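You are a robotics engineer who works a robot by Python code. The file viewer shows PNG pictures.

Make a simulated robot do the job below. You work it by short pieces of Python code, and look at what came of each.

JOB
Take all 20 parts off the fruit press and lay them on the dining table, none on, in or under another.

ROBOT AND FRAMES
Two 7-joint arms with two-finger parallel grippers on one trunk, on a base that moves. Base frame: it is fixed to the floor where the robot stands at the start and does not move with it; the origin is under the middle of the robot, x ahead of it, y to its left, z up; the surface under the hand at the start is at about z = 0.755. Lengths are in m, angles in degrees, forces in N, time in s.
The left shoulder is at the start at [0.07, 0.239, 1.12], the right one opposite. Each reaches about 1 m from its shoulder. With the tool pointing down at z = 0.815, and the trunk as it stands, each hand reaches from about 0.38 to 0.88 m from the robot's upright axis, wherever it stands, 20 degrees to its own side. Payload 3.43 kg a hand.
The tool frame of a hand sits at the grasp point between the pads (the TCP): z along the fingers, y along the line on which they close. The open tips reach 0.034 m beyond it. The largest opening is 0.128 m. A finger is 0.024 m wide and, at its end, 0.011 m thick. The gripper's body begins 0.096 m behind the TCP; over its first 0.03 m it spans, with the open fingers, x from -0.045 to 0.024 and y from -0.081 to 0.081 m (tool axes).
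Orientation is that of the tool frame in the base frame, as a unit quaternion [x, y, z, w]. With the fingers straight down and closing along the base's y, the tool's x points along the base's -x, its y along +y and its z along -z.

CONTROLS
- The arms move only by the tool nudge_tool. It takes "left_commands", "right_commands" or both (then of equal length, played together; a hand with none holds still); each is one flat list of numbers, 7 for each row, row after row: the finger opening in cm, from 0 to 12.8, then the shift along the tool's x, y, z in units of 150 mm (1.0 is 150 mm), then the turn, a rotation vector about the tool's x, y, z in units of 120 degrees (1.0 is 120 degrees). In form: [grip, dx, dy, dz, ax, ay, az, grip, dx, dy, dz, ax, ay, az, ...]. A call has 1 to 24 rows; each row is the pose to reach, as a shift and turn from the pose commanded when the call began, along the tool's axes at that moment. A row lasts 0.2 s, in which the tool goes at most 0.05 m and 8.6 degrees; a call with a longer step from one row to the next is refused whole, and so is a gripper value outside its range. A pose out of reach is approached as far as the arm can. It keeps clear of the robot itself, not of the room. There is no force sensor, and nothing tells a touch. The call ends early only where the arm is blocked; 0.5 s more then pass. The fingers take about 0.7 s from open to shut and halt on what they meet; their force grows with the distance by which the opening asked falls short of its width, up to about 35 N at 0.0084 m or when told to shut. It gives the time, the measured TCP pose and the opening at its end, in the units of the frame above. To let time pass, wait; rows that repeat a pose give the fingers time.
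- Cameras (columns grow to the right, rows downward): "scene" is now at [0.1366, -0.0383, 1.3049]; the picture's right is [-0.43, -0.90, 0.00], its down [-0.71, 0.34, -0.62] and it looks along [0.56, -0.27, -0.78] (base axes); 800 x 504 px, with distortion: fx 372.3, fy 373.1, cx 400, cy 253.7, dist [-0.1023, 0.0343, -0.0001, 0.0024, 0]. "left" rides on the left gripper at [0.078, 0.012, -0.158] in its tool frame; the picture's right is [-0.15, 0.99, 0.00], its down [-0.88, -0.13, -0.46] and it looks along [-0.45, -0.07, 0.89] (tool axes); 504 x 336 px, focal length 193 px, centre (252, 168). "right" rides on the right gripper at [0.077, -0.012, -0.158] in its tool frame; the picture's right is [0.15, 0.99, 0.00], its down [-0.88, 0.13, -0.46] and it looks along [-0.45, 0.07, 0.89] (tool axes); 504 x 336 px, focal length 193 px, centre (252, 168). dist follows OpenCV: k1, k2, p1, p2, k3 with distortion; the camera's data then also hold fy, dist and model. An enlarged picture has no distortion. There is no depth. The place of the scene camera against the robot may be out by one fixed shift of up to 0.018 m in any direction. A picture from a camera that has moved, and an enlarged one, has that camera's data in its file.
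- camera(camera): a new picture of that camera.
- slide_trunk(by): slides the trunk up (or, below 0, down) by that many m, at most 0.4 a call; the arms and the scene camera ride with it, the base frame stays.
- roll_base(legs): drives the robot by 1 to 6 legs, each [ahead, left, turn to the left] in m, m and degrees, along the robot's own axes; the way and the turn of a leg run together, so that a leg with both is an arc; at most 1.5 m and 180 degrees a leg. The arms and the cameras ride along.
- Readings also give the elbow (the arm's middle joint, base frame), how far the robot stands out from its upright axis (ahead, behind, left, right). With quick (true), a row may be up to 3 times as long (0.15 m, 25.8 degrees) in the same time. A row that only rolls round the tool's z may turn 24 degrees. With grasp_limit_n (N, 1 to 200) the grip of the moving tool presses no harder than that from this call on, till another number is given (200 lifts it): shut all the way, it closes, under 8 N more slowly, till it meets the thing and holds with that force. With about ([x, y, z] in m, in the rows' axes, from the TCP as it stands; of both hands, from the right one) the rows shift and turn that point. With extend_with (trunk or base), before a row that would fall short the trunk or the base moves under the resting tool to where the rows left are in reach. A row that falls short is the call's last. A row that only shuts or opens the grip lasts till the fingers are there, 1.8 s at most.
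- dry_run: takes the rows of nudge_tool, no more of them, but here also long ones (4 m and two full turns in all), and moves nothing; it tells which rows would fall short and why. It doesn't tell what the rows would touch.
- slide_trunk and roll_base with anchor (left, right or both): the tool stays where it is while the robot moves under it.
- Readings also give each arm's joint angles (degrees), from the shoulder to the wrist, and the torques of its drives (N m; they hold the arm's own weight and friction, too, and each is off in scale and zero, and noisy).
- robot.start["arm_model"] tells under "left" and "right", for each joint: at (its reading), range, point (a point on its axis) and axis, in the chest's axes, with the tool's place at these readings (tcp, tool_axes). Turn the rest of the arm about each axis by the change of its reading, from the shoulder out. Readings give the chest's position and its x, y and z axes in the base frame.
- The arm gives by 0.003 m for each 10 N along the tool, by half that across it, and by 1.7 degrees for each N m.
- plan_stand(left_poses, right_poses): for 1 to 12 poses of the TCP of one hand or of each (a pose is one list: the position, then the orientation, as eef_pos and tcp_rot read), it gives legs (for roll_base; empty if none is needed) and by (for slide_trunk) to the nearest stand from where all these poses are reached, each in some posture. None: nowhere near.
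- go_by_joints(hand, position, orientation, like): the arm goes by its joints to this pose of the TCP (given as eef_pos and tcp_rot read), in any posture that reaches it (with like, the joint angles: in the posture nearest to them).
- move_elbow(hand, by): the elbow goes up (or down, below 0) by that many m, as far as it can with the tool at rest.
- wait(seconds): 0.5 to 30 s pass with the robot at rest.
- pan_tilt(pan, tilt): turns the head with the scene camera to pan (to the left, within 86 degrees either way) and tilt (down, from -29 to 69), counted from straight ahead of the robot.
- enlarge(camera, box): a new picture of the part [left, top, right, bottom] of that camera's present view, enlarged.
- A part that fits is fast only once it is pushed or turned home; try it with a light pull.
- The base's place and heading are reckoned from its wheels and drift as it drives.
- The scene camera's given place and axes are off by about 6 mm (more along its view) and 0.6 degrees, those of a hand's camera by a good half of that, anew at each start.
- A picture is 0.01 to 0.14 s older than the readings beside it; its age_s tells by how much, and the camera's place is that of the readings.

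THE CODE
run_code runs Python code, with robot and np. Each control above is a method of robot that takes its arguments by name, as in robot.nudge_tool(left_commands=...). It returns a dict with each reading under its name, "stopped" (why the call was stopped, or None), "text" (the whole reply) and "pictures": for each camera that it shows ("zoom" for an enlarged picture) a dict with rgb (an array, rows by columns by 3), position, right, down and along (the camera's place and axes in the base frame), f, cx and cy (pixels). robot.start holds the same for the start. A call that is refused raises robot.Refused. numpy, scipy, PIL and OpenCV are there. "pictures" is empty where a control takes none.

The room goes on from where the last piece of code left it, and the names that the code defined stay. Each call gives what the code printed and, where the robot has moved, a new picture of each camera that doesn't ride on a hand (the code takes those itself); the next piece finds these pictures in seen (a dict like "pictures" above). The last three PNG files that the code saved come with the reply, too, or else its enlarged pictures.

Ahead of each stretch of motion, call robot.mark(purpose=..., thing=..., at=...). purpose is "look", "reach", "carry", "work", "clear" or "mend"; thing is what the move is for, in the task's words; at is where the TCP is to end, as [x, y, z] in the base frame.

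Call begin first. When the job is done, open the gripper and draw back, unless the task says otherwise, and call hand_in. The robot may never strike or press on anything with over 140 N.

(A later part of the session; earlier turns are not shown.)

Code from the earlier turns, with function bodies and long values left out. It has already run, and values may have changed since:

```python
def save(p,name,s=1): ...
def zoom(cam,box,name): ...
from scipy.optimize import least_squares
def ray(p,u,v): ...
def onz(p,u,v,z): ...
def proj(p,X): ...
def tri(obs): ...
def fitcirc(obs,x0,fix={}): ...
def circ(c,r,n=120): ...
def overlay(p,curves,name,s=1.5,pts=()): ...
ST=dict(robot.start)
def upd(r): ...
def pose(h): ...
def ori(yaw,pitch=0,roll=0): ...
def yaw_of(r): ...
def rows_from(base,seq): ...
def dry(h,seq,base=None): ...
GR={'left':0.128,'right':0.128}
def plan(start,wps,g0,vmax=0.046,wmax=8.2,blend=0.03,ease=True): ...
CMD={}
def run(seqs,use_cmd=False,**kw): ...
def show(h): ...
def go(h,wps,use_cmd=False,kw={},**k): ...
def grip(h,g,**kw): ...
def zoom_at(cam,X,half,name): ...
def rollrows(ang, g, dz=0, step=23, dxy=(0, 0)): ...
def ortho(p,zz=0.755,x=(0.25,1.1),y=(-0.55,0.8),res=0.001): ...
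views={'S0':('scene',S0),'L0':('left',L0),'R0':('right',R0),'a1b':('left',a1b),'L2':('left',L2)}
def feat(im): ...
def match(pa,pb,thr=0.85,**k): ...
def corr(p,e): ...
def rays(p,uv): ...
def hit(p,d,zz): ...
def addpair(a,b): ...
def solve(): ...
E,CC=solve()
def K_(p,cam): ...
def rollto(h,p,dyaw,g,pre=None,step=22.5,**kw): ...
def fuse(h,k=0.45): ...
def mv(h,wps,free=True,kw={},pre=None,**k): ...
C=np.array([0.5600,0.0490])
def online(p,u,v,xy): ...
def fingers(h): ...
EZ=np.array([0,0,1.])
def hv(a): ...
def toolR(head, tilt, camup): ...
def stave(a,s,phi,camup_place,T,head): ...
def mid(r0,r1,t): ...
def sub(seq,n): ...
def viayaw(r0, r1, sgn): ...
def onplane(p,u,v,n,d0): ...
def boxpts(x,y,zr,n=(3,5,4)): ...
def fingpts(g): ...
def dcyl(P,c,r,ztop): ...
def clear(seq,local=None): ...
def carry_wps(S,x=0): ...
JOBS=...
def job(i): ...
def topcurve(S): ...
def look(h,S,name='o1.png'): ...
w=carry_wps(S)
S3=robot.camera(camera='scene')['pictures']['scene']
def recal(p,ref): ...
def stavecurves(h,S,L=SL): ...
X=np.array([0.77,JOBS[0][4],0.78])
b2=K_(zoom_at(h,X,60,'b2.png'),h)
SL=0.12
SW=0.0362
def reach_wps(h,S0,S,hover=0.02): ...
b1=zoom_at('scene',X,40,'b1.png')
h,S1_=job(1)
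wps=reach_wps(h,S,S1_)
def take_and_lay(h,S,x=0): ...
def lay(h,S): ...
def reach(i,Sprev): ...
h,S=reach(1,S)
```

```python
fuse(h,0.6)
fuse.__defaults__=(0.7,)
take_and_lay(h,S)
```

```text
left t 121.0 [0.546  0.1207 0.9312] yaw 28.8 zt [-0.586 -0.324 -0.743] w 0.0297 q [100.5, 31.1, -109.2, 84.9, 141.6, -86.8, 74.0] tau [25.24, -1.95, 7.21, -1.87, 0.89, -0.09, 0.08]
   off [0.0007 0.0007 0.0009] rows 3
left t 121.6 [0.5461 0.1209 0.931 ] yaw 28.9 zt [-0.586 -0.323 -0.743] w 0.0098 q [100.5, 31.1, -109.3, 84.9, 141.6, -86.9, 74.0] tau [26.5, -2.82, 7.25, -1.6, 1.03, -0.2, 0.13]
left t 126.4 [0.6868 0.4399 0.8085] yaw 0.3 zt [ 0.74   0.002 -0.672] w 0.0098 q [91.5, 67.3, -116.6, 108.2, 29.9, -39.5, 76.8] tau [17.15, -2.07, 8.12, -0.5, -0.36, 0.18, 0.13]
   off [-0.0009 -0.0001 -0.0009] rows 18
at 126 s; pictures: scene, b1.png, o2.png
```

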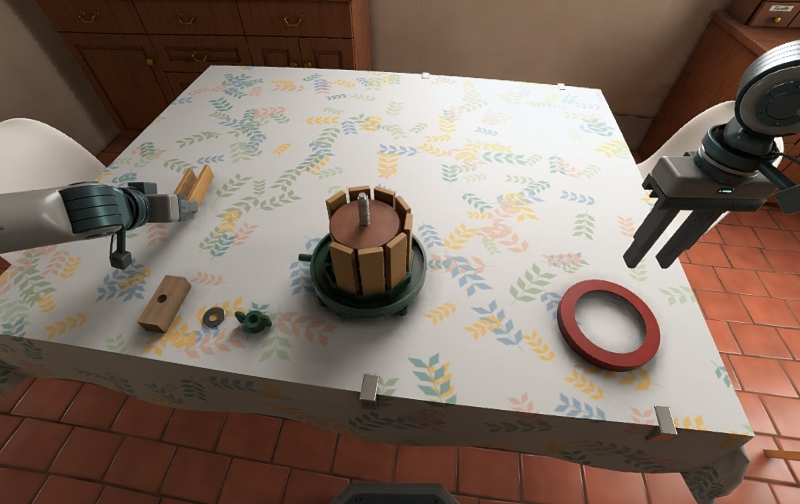

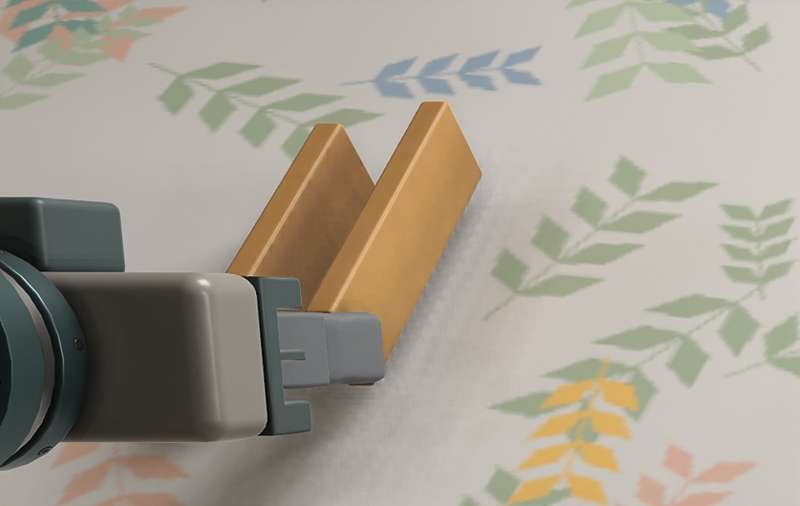

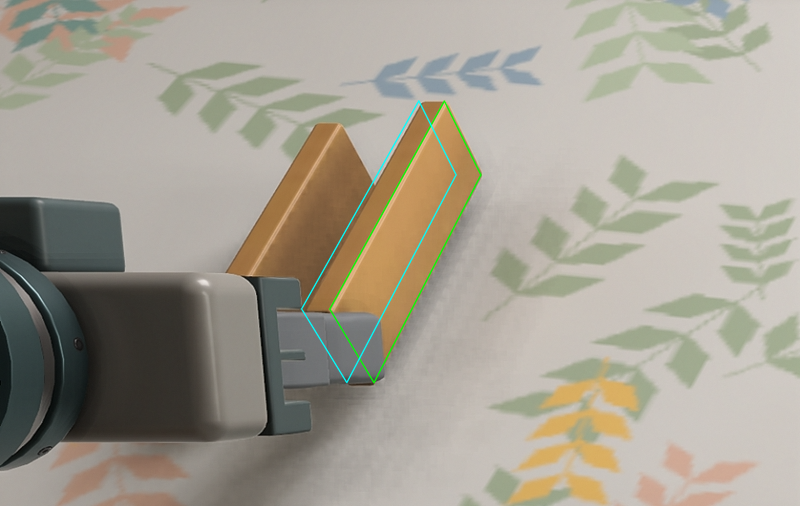

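```python
lay(h,S)
h,S=reach(2,S)
take_and_lay(h,S,0.008)
```

```text
left t 127.6 [0.6872 0.4407 0.7954] yaw -0.2 zt [ 0.748  0.    -0.664] w 0.0098 q [90.1, 66.8, -117.5, 107.5, 26.0, -38.3, 79.8] tau [16.2, -0.92, 6.23, 0.07, -0.1, 0.14, 0.05]
   off [-0.0005  0.0007  0.0013] rows 3
left t 128.2 [0.6879 0.4412 0.7934] yaw -0.3 zt [ 0.748 -0.001 -0.664] w 0.0297 q [90.0, 66.8, -117.4, 107.5, 25.8, -38.3, 79.7] tau [17.74, -1.76, 7.33, 0.16, -0.14, 0.17, 0.04]
[30  9] [ 17  41  80 103 120 136 146 162 137 112  89  70  54  46  35  21   9]
every row is in reach
left t 132.2 [0.5068 0.0972 0.9518] yaw 64.9 zt [-0.288 -0.604 -0.743] w 0.0297 q [103.8, 44.9, -107.6, 109.4, 135.7, -57.7, 112.5] tau [21.42, -3.21, 7.34, -1.18, 0.78, 0.39, 0.12]
   off [ 0.0004 -0.0006  0.0015] rows 17
left t 133.7 [0.5073 0.0987 0.9293] yaw 65.1 zt [-0.286 -0.606 -0.742] w 0.0297 q [101.7, 44.9, -108.2, 109.5, 134.1, -56.3, 111.7] tau [22.51, -2.37, 7.43, -1.23, 0.87, 0.21, 0.05]
   off [ 0.0009  0.0009 -0.001 ] rows 3
left t 134.3 [0.5078 0.1    0.9306] yaw 64.4 zt [-0.287 -0.608 -0.74 ] w 0.0097 q [101.5, 45.2, -107.9, 109.5, 134.1, -56.4, 110.8] tau [21.52, -3.0, 7.18, -1.56, 0.79, 0.16, 0.14]
left t 138.6 [0.6872 0.3901 0.8079] yaw -0.3 zt [ 0.739 -0.008 -0.674] w 0.0097 q [93.1, 62.2, -119.9, 111.3, 25.7, -44.1, 85.3] tau [18.44, -2.03, 7.57, -0.23, -0.42, 0.22, 0.11]
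   off [-0.0005  0.0001 -0.0015] rows 19
at 139 s; pictures: scene, o1.png, b1.png, o2.png
```

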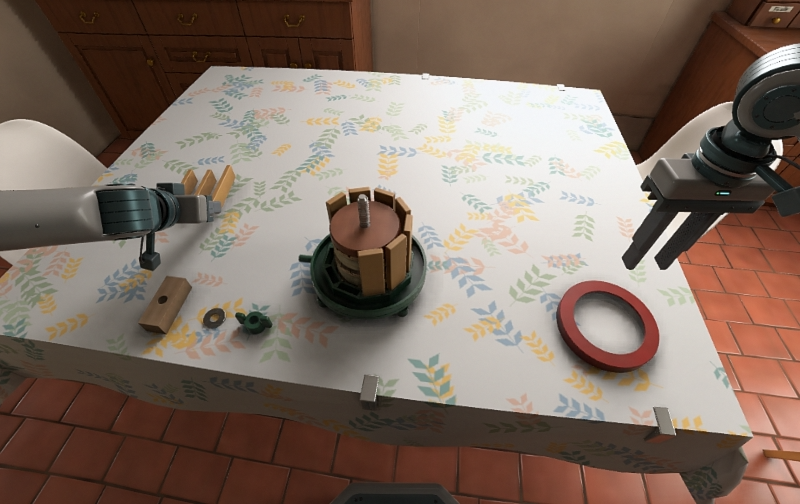

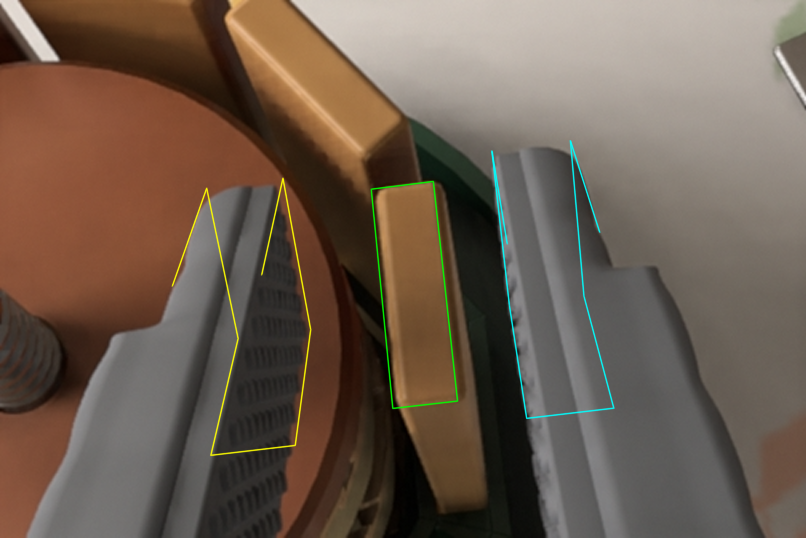

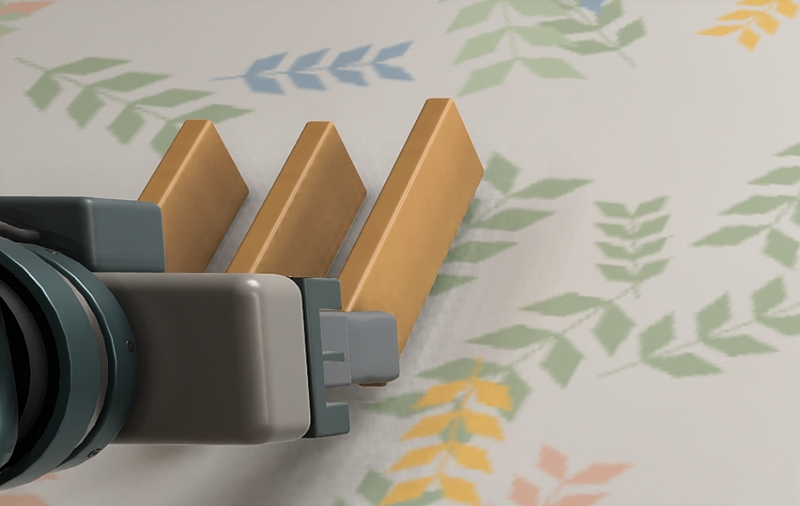

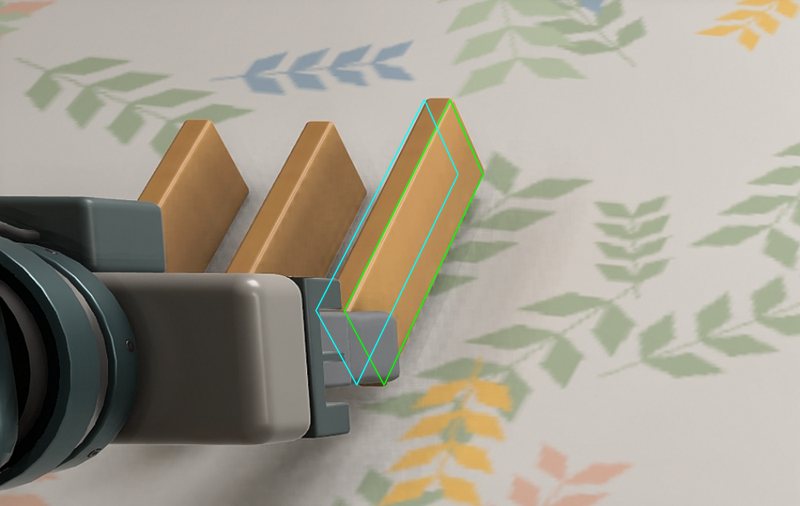

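```python
lay(h,S)
h,S=reach(3,S)
take_and_lay(h,S)
s1=zoom_at('scene',[*C,0.85],50,'s1.png')
```

```text
left t 139.7 [0.6891 0.3908 0.7948] yaw 0.2 zt [ 0.751  0.006 -0.66 ] w 0.0097 q [90.4, 61.6, -118.9, 110.7, 22.2, -44.9, 87.6] tau [17.21, -2.06, 6.7, 0.3, -0.17, 0.19, 0.12]
   off [0.0014 0.0008 0.0007] rows 3
left t 140.3 [0.6891 0.39   0.795 ] yaw 0.2 zt [ 0.749  0.006 -0.662] w 0.0297 q [90.3, 61.6, -118.9, 110.7, 22.1, -44.9, 87.7] tau [18.23, -0.96, 7.22, 0.2, -0.38, 0.09, 0.1]
[29  9] [ 16  41  82 106 124 142 151 131 113  90  68  51  47  39  21   9]
every row is in reach
left t 144.2 [0.6236 0.0853 0.9517] yaw -43.3 zt [-0.489  0.461 -0.74 ] w 0.0297 q [105.4, -3.1, -127.1, 53.4, 127.9, -113.4, 1.9] tau [28.37, 0.92, 3.81, -4.43, 0.18, -0.6, 0.1]
   off [0.0006 0.0004 0.0014] rows 16
left t 145.2 [0.6216 0.0841 0.9306] yaw -43.3 zt [-0.491  0.457 -0.742] w 0.0297 q [103.7, -2.9, -126.8, 54.0, 127.1, -111.9, 2.6] tau [28.29, 0.62, 3.97, -4.16, 0.24, -0.61, 0.13]
   off [-0.0014 -0.0008  0.0003] rows 3
left t 145.8 [0.6214 0.0838 0.9306] yaw -43.3 zt [-0.486  0.457 -0.745] w 0.0099 q [103.8, -2.7, -126.8, 54.4, 127.0, -111.5, 3.0] tau [29.19, 1.02, 3.81, -4.69, 0.19, -0.72, 0.14]
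left t 150.2 [0.6874 0.3408 0.8089] yaw 0.0 zt [ 0.741  0.002 -0.672] w 0.0099 q [93.2, 56.5, -121.1, 114.1, 23.2, -50.5, 92.1] tau [20.3, -2.45, 7.19, 0.33, -0.36, -0.07, 0.04]
   off [-0.0003  0.0008 -0.0005] rows 18
at 150 s; pictures: scene, b1.png, o2.png, s1.png
```

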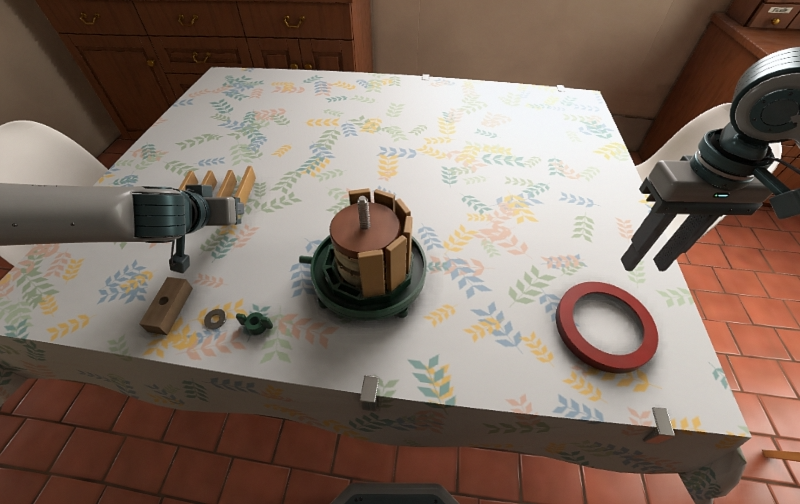

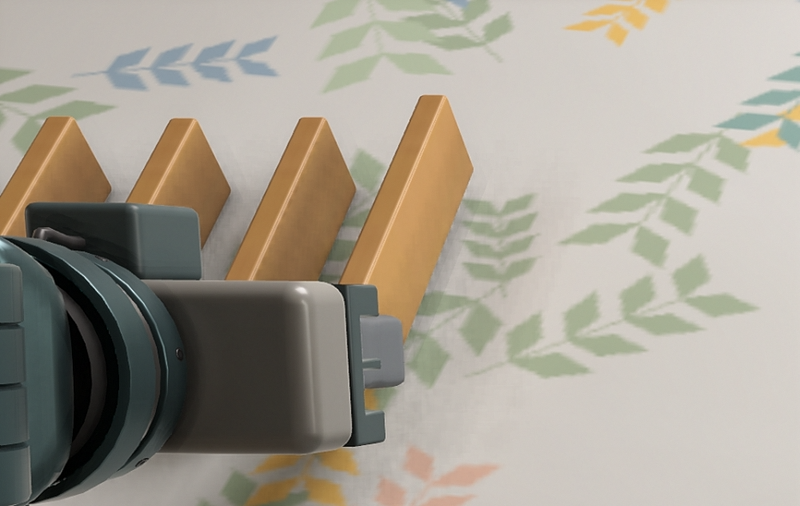

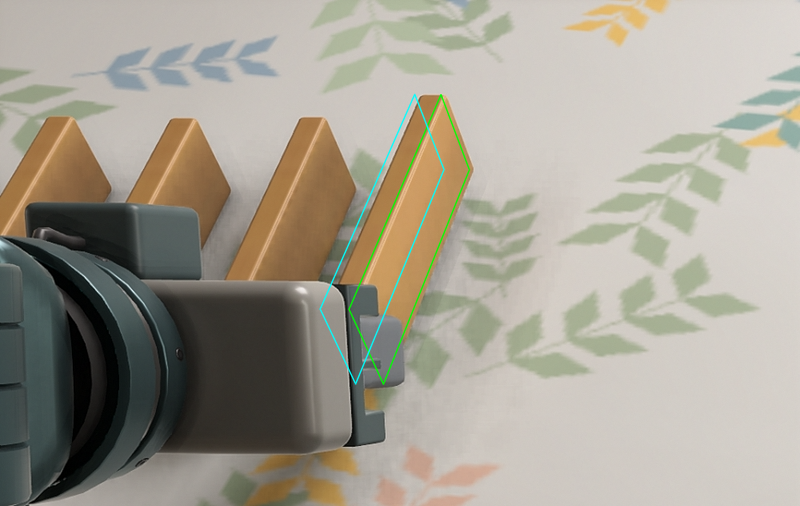

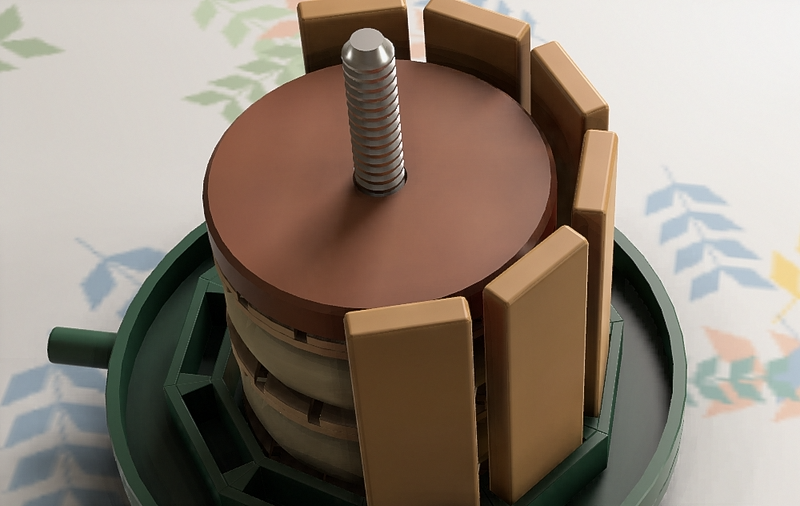

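```python
lay(h,S)
h,S=reach(4,S)
take_and_lay(h,S)
```

```text
left t 151.2 [0.6877 0.34   0.7932] yaw -0.2 zt [ 0.748 -0.007 -0.664] w 0.0099 q [90.6, 56.3, -120.2, 113.0, 20.3, -49.8, 93.7] tau [17.96, -1.9, 6.12, 0.24, -0.03, 0.08, 0.17]
   off [-0.     -0.     -0.0009] rows 3
left t 151.7 [0.6879 0.3394 0.7924] yaw -0.0 zt [ 0.741 -0.005 -0.672] w 0.0293 q [90.7, 56.1, -120.4, 112.8, 21.0, -49.7, 93.4] tau [20.09, -1.56, 6.57, 0.22, -0.28, 0.02, 0.07]
[28  9] [ 15  35  68  93 107 120 133 137 127 116 101  83  69  59  51  45  43  36  21   9]
every row is in reach
left t 156.3 [0.6265 0.0827 0.9478] yaw 100.9 zt [ 0.125 -0.658 -0.743] w 0.0293 q [99.1, 43.5, -102.7, 104.8, 113.2, -43.1, 152.1] tau [22.85, -2.83, 8.21, -1.58, 0.61, 0.75, 0.03]
   off [ 0.0024 -0.0002 -0.0025] rows 20
left t 157.3 [0.6233 0.0818 0.9309] yaw 100.8 zt [ 0.124 -0.658 -0.743] w 0.0293 q [97.6, 43.7, -103.4, 105.4, 111.6, -41.6, 152.1] tau [22.63, -2.16, 7.87, -0.85, 0.42, 0.79, 0.16]
   off [-0.0008 -0.0011  0.0006] rows 3
left t 157.8 [0.6234 0.0822 0.9309] yaw 100.8 zt [ 0.125 -0.658 -0.743] w 0.0097 q [97.6, 43.7, -103.3, 105.4, 111.7, -41.7, 152.1] tau [23.07, -2.06, 8.34, -1.48, 0.55, 0.67, 0.07]
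left t 162.5 [0.6864 0.2902 0.808 ] yaw 0.0 zt [ 0.741  0.002 -0.672] w 0.0097 q [96.0, 50.0, -123.8, 116.3, 23.7, -55.9, 98.4] tau [20.93, -2.78, 6.89, -0.64, -0.52, 0.0, 0.14]
   off [-0.0013  0.0002 -0.0014] rows 21
at 162 s; pictures: scene, o1.png, b1.png, o2.png
```

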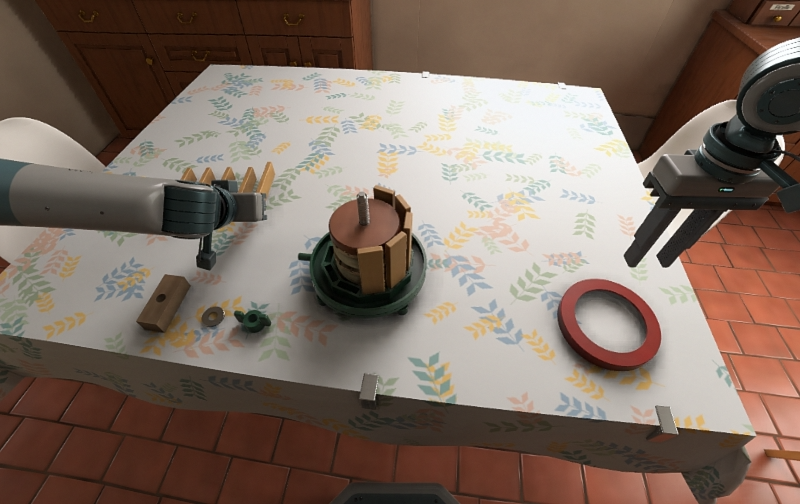

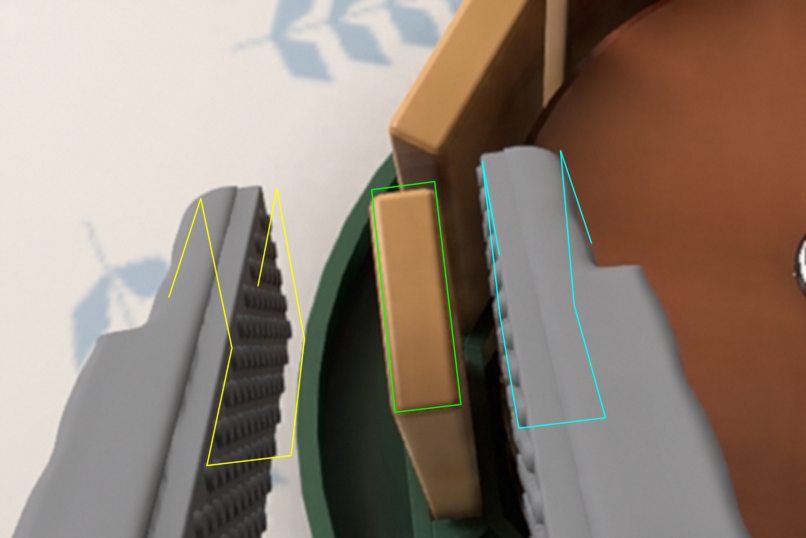

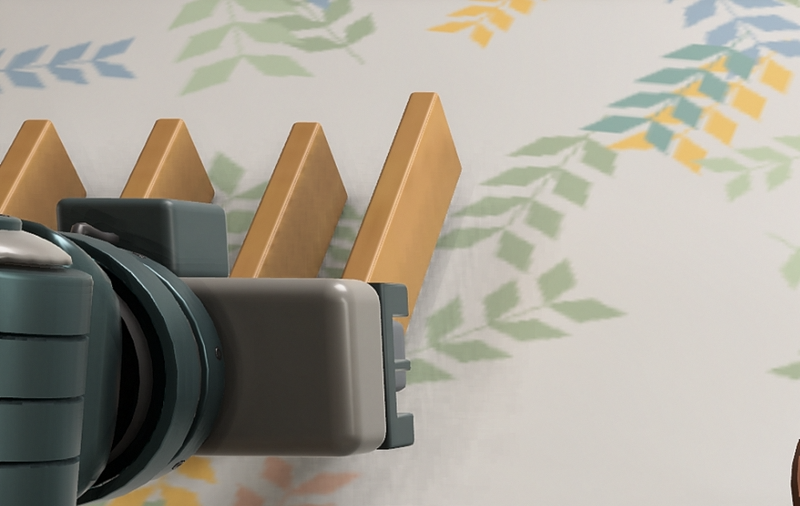

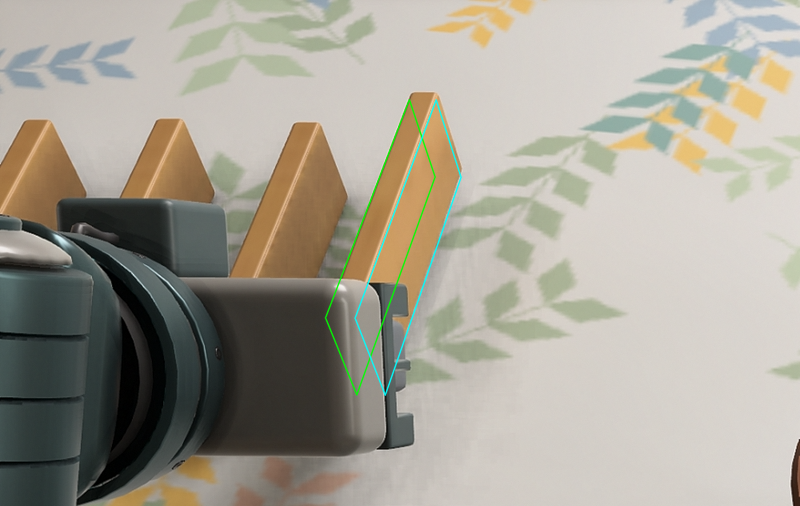

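```python
S['pp']=S['pp']+[0,0,-0.0005]
lay(h,S)
h,S=reach(5,S)
take_and_lay(h,S)
```

```text
left t 163.4 [0.6872 0.2895 0.7947] yaw 0.0 zt [ 0.745  0.002 -0.667] w 0.0097 q [93.8, 49.6, -123.4, 115.3, 21.5, -55.8, 99.5] tau [20.88, -2.53, 7.14, -0.08, -0.55, -0.1, 0.1]
   off [-0.0005 -0.0005  0.0011] rows 3
left t 164.0 [0.6883 0.2891 0.7951] yaw 0.0 zt [ 0.744  0.002 -0.668] w 0.0294 q [93.9, 49.6, -123.4, 115.3, 21.6, -55.8, 99.3] tau [21.41, -1.56, 6.58, 0.0, -0.45, -0.07, 0.11]
[41  9] [ 16  40  80 103 112 100  90  77  69  60  53  48  42  32  33  21   9]
every row is in reach
left t 167.9 [0.6311 0.0402 0.9514] yaw 64.8 zt [-0.287 -0.603 -0.744] w 0.0294 q [98.1, 29.2, -102.1, 80.9, 138.7, -68.2, 104.8] tau [26.23, -1.6, 7.28, -1.27, 0.84, 0.3, 0.03]
   off [-0.0007  0.0014  0.0011] rows 17
left t 169.1 [0.634  0.0363 0.9315] yaw 64.8 zt [-0.286 -0.608 -0.741] w 0.0294 q [97.1, 28.7, -103.7, 80.5, 139.4, -66.5, 102.9] tau [26.7, -1.45, 7.58, -1.35, 0.85, 0.3, 0.15]
   off [ 0.0022 -0.0025  0.0012] rows 3
left t 169.7 [0.634  0.0364 0.9314] yaw 64.7 zt [-0.284 -0.606 -0.743] w 0.0094 q [97.2, 28.8, -103.7, 80.7, 139.1, -66.2, 102.9] tau [26.48, -2.13, 7.96, -1.72, 1.03, 0.17, 0.04]
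left t 173.9 [0.6888 0.2376 0.8083] yaw -0.2 zt [ 0.744 -0.004 -0.668] w 0.0094 q [96.4, 42.9, -124.7, 116.4, 24.0, -60.0, 104.1] tau [21.87, -2.61, 7.18, -0.44, -0.55, -0.1, 0.08]
   off [ 0.0011 -0.0024 -0.0011] rows 19
at 174 s; pictures: scene, o1.png, b1.png, o2.png
```

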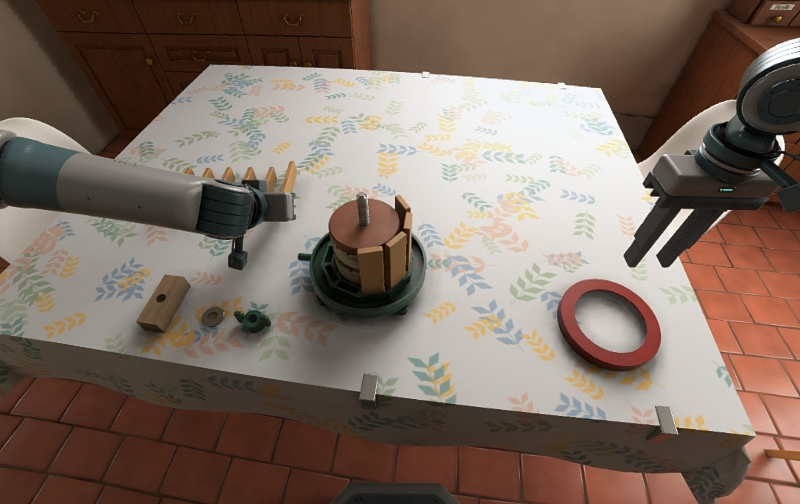

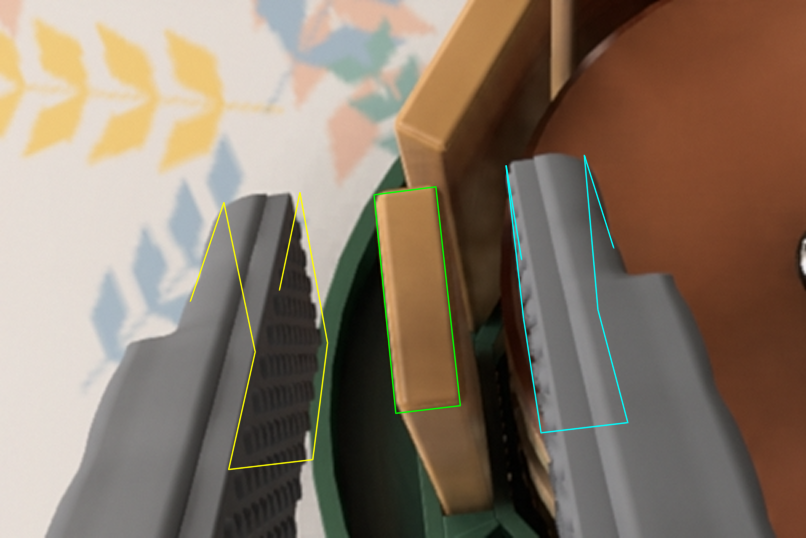

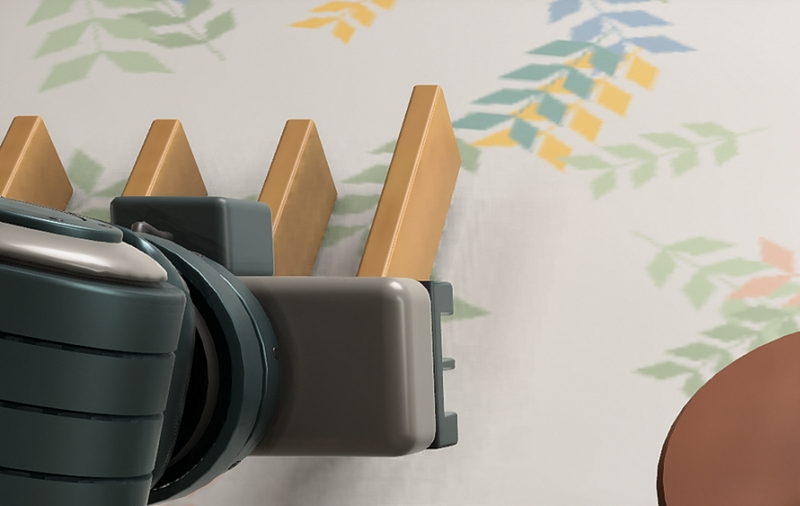

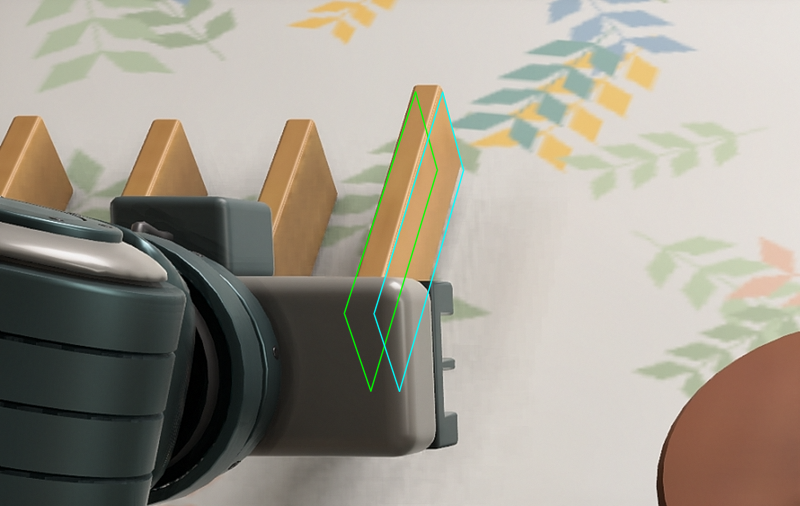

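```python
S['pp']=S['pp']+[0,0,-0.0005]
lay(h,S)
robot.mark(purpose='clear',thing='stave',at=[0.58,0.30,0.97])
p0,r0=CMD[h];zt=r0.as_matrix()[:,2]
wps=[dict(p=p0-0.03*zt,v=0.025,b=0.015),dict(p=p0-0.03*zt+[-0.01,0.005,0.06],r=mid(r0,ori(0),0.2),b=0.04),dict(p=[0.58,0.30,0.97],r=ori(0),g=0.128)]
print(clear(plan(CMD[h],wps,GR[h])))
mv(h,wps)
h,S=job(6)
robot.mark(purpose='reach',thing='stave',at=S['pg'].tolist())
p0,r0=CMD[h]
wps=[dict(p=S['pg']+0.09*S['n']+[0,0,0.075],r=mid(r0,S['rg'],0.8),g=0.03,b=0.05),dict(p=S['pg']+[0,0,0.06],r=S['rg'],b=0.02),dict(p=S['pg']+[0,0,0.02],v=0.025)]
seq=plan(CMD[h],wps,GR[h]);print(clear(seq))
t=dry(h,sub(seq,10)+[(S['pg'],S['rg'],0.03)]+sub(plan((S['pg'],S['rg']),carry_wps(S),0),12),CMD[h])['text'];print(t);assert 'every row' in t
mv(h,wps);B2=look(h,S)
b1=zoom_at('scene',S['top'],36,'b1.png');B1=K_(b1,'scene');overlay(B1,[topcurve(S)]+fingers(h),'o2.png',1.2)
```

```text
left t 174.8 [0.6892 0.2402 0.7949] yaw -0.1 zt [ 0.744 -0.004 -0.668] w 0.0094 q [94.5, 43.0, -124.5, 115.6, 22.3, -59.8, 104.5] tau [21.82, -2.38, 7.09, -0.19, -0.53, -0.09, 0.12]
   off [0.0015 0.0002 0.0013] rows 3
left t 175.4 [0.6874 0.2388 0.7935] yaw 0.1 zt [ 0.742 -0.001 -0.67 ] w 0.0298 q [94.4, 42.9, -124.5, 115.6, 22.3, -59.8, 104.6] tau [21.38, -2.48, 6.36, -0.25, -0.51, -0.16, 0.12]
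[[ 29  29  36  61  89 116 143 169 181]
 [ 15  36  74  92  93  93  93  99 102]]
left t 177.7 [0.5782 0.2984 0.97  ] yaw 0.0 zt [ 0.006  0.002 -1.   ] w 0.1281 q [121.4, 47.9, -120.4, 106.5, 107.9, -78.5, 51.3] tau [20.47, -7.68, 6.94, -3.23, 0.29, -0.01, 0.06]
   off [-0.0018 -0.0016  0.    ] rows 9
[[255 243 215 192 175 166 155 140 126 104  93]
 [126 137 148 165 144 110  80  57  39  21   9]]
every row is in reach
right t 181.2 [ 0.5702 -0.0219  0.9471] yaw -7.0 zt [-0.665  0.08  -0.743] w 0.0306 q [94.5, 11.3, -97.4, 65.1, -46.4, 106.0, -115.7] tau [32.33, 1.51, 8.09, -3.22, 0.55, 0.51, -0.01]
   off [-0.0023  0.0005 -0.0032] rows 11
at 181 s; pictures: scene, o1.png, b1.png, o2.png
```

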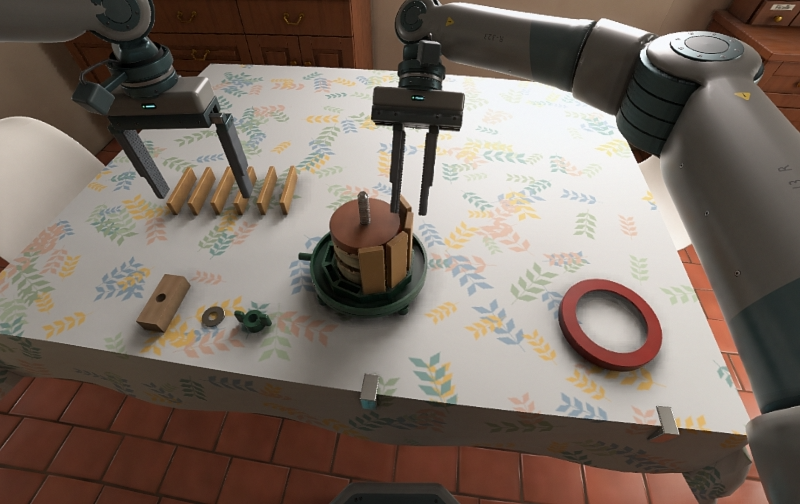

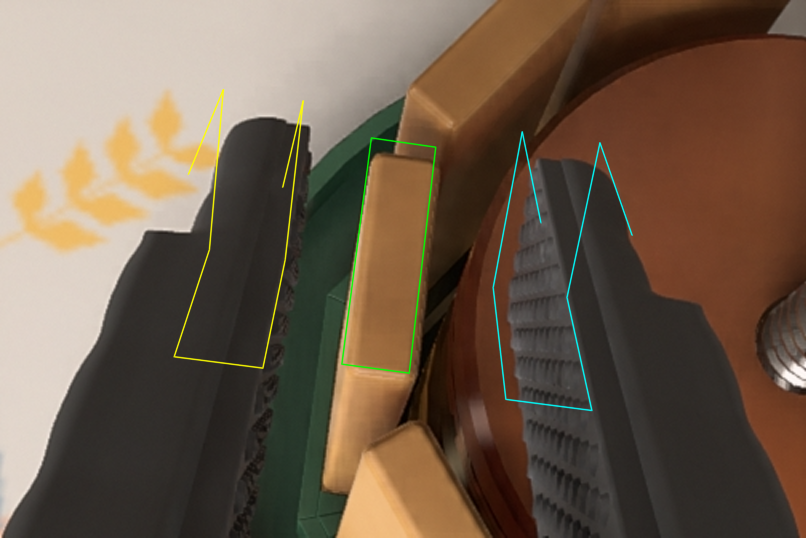

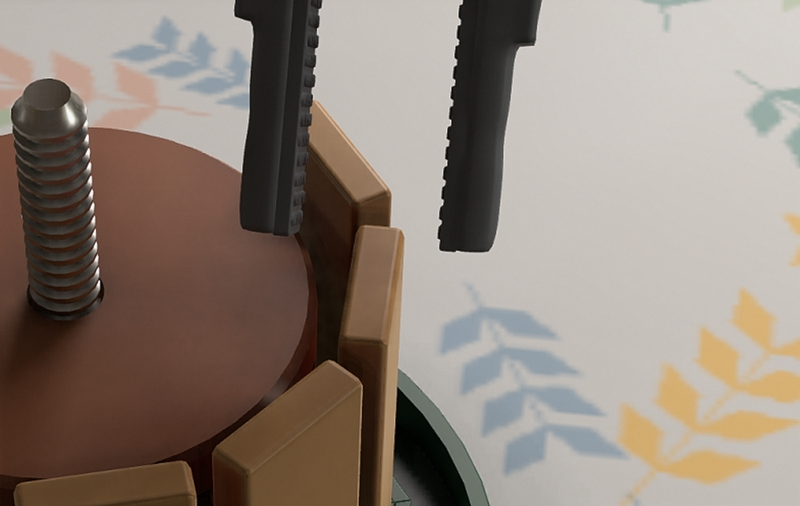

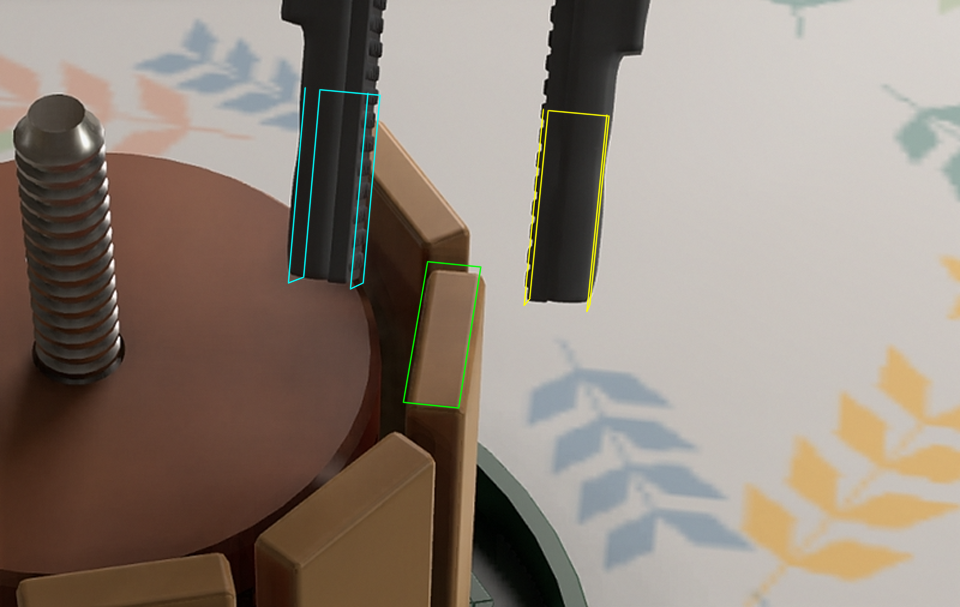

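```python
CMD[h]=(CMD[h][0]+[0,0.0005,0.0008],CMD[h][1])
take_and_lay(h,S)
```

```text
right t 182.3 [ 0.5744 -0.023   0.9292] yaw -7.4 zt [-0.663  0.083 -0.744] w 0.0306 q [94.0, 11.1, -99.4, 64.4, -46.1, 104.7, -117.1] tau [32.37, 0.75, 7.68, -3.39, 0.57, 0.49, -0.11]
   off [ 0.0019 -0.0006 -0.0011] rows 3
right t 182.9 [ 0.5747 -0.023   0.9287] yaw -7.2 zt [-0.663  0.08  -0.744] w 0.0097 q [94.0, 11.1, -99.4, 64.2, -46.1, 104.8, -117.2] tau [30.8, 0.65, 7.54, -3.72, 0.34, 0.54, -0.08]
right t 187.7 [ 0.6882 -0.3014  0.81  ] yaw -0.0 zt [ 0.743 -0.002 -0.669] w 0.0097 q [86.0, 54.5, -109.3, 116.0, -154.5, 58.4, -92.3] tau [22.93, 1.38, 9.21, -1.47, -0.78, 0.15, -0.1]
   off [ 0.0005 -0.0014  0.0006] rows 17
at 188 s; pictures: scene, b1.png, o2.png
```

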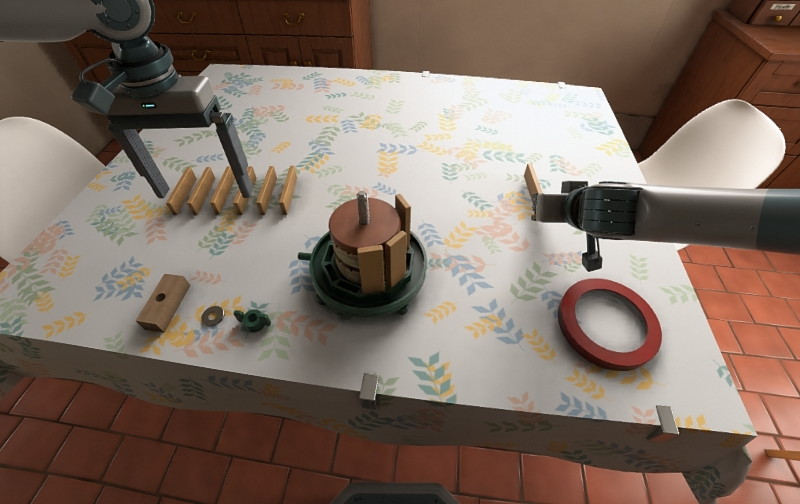

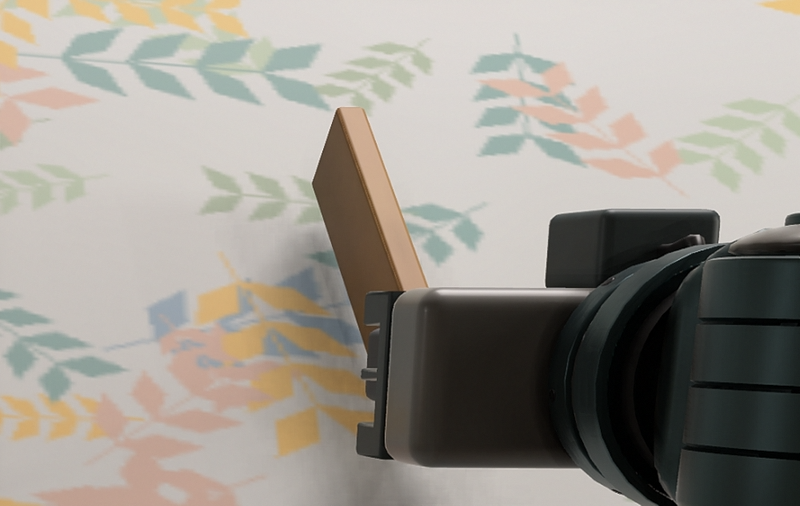

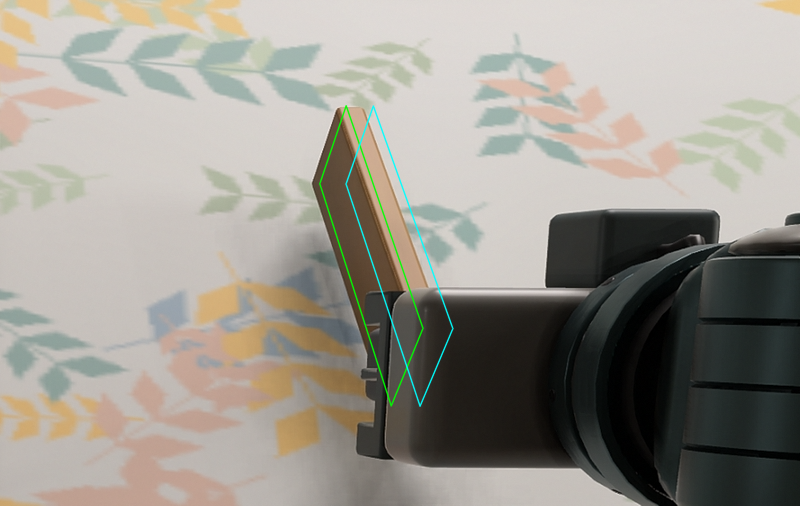

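```python
def take_and_lay(h,S,x=0):
    mv(h,[dict(p=S['pg'],r=S['rg'],v=0.012)],free=False);m1=pose(h)[0]
    grip(h,0.0);m2=pose(h)[0]
    assert 0.007<ST[h+'_width']<0.012
    S['pp']=S['pp']+[0,0,0.6*np.dot(S['pg']-(m1+m2)/2,S['e'])]
    robot.mark(purpose='carry',thing='stave',at=S['pp'].tolist())
    w=carry_wps(S,x)
    mv(h,w[:-1])
    assert 0.007<ST[h+'_width']<0.012
    X=S['pp']+[0.08,0,-0.015]
    b1=K_(zoom_at('scene',X,40,'b1.png'),'scene');overlay(b1,stavecurves(h,S,0.12),'o2.png',1.0)
S['pp']=S['pp']+[0,0,0.001]
lay(h,S)
h,S=reach(7,S)
take_and_lay(h,S)
```

```text
right t 188.8 [ 0.6888 -0.3004  0.7967] yaw -0.0 zt [ 0.744 -0.002 -0.668] w 0.0097 q [84.3, 54.0, -109.2, 115.2, -156.5, 58.0, -91.2] tau [21.62, 1.48, 8.24, -1.16, -0.66, 0.16, -0.05]
   off [ 0.0011 -0.0004  0.0016] rows 3
right t 189.6 [ 0.6875 -0.2997  0.7961] yaw -0.2 zt [ 0.744  0.001 -0.668] w 0.0296 q [84.1, 54.2, -109.1, 115.2, -156.4, 57.6, -91.0] tau [22.75, 2.8, 8.83, -0.9, -0.68, 0.28, -0.12]
[42  9] [ 18  42  84 108 125 143 155 133 110  89  71  55  49  37  21   9]
every row is in reach
right t 193.7 [ 0.5292 -0.0151  0.9493] yaw -43.3 zt [-0.486  0.461 -0.742] w 0.0296 q [92.7, 28.2, -92.9, 92.4, -47.0, 76.9, -78.3] tau [29.07, 1.25, 9.49, -2.8, 0.55, 0.14, -0.07]
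   off [ 0.0011  0.001  -0.001 ] rows 16
right t 194.8 [ 0.5274 -0.0161  0.9296] yaw -43.2 zt [-0.486  0.461 -0.742] w 0.0296 q [92.5, 28.3, -94.9, 92.7, -46.9, 75.3, -79.7] tau [28.21, 0.2, 9.31, -3.16, 0.48, 0.08, -0.1]
   off [-0.0007  0.     -0.0007] rows 3
right t 195.3 [ 0.5276 -0.0164  0.9294] yaw -43.3 zt [-0.488  0.46  -0.742] w 0.0094 q [92.5, 28.3, -94.9, 92.6, -46.9, 75.4, -79.7] tau [28.7, 1.16, 9.77, -2.89, 0.62, 0.15, -0.05]
right t 199.6 [ 0.6878 -0.2509  0.8081] yaw 0.2 zt [ 0.739  0.004 -0.674] w 0.0094 q [88.7, 47.8, -113.0, 116.6, -154.5, 62.3, -85.9] tau [23.47, 0.6, 8.86, -1.74, -0.76, 0.25, -0.08]
   off [ 0.0001 -0.0009 -0.0011] rows 18
at 200 s; pictures: scene, o1.png, b1.png, o2.png
```

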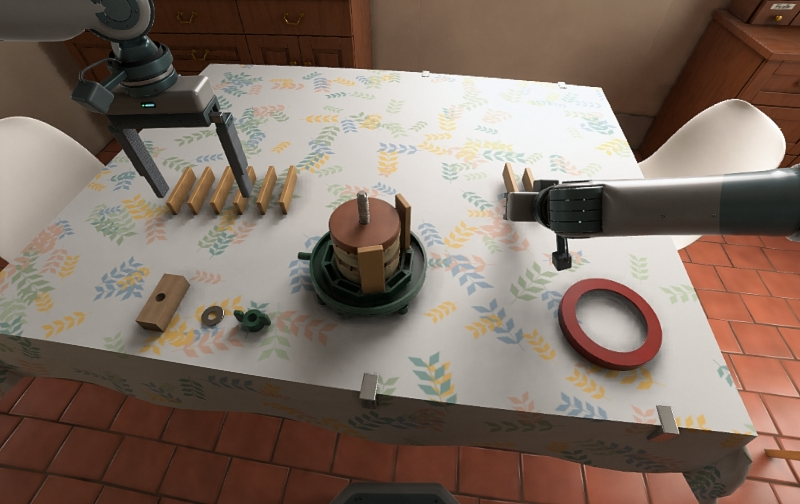

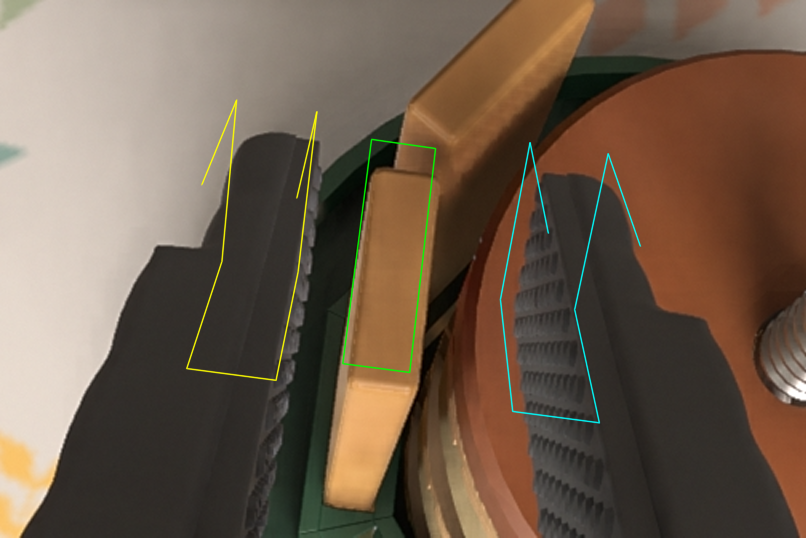

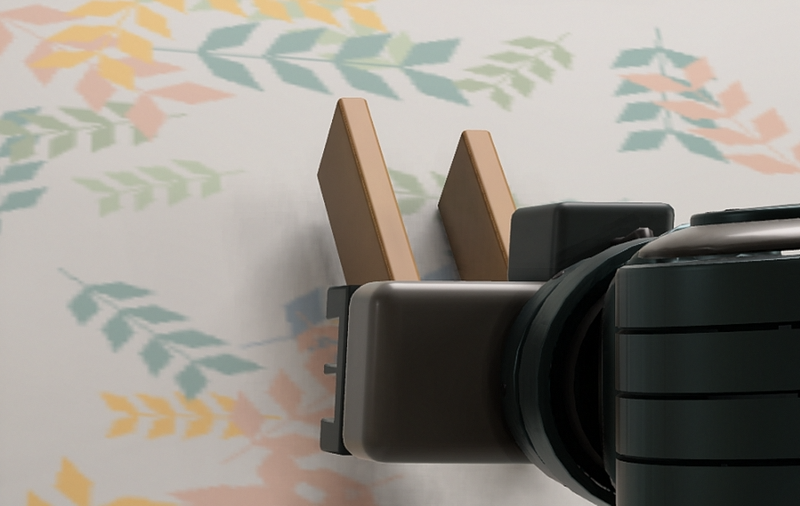

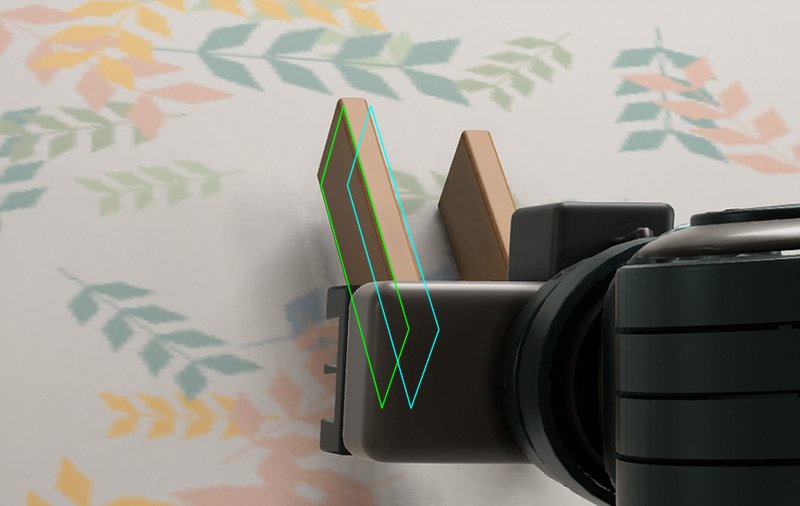

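```python
S['pp']=S['pp']+[0,0,-0.0005]
lay(h,S)
h,S=reach(8,S)
take_and_lay(h,S,0.012)
```

```text
right t 201.0 [ 0.6884 -0.2494  0.7945] yaw 0.1 zt [ 0.746  0.004 -0.666] w 0.0094 q [86.7, 47.5, -113.0, 115.9, -157.2, 62.1, -84.7] tau [21.76, 1.65, 7.67, -1.33, -0.6, 0.41, -0.01]
   off [0.0007 0.0006 0.0011] rows 3
right t 201.9 [ 0.6879 -0.2479  0.7919] yaw -0.4 zt [ 0.745 -0.003 -0.667] w 0.0298 q [86.4, 47.1, -112.9, 115.9, -157.3, 62.8, -84.1] tau [24.23, 2.01, 8.61, -1.14, -0.71, 0.34, -0.12]
[43  9] [ 16  38  75  99 115 130 128 111  94  80  70  64  54  43  34  33  21   9]
every row is in reach
right t 205.9 [0.4956 0.0168 0.9479] yaw -79.1 zt [-0.125  0.656 -0.744] w 0.0298 q [91.7, 36.1, -90.4, 117.0, -71.8, 50.9, -26.1] tau [24.62, 0.32, 9.25, -3.02, 0.06, -0.49, -0.1]
   off [-0.0003  0.0017 -0.0024] rows 18
right t 207.0 [0.4978 0.015  0.9283] yaw -79.8 zt [-0.119  0.656 -0.745] w 0.0298 q [90.9, 36.4, -92.3, 117.1, -73.2, 49.2, -26.3] tau [25.45, 0.25, 9.03, -2.47, 0.04, -0.47, -0.02]
   off [ 0.0019 -0.0001 -0.002 ] rows 3
right t 207.6 [0.4966 0.0155 0.929 ] yaw -79.7 zt [-0.119  0.657 -0.745] w 0.0095 q [90.9, 36.2, -92.3, 117.0, -73.2, 49.2, -26.3] tau [25.77, 0.13, 9.69, -2.76, 0.14, -0.44, -0.04]
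right t 212.1 [ 0.6875 -0.2004  0.8093] yaw -0.1 zt [ 0.74  -0.001 -0.672] w 0.0095 q [89.5, 41.0, -114.1, 116.8, -154.1, 67.3, -80.8] tau [24.78, 0.71, 8.6, -2.01, -0.89, 0.3, -0.04]
   off [-0.0002 -0.0004 -0.0002] rows 20
at 212 s; pictures: scene, o1.png, b1.png, o2.png
```

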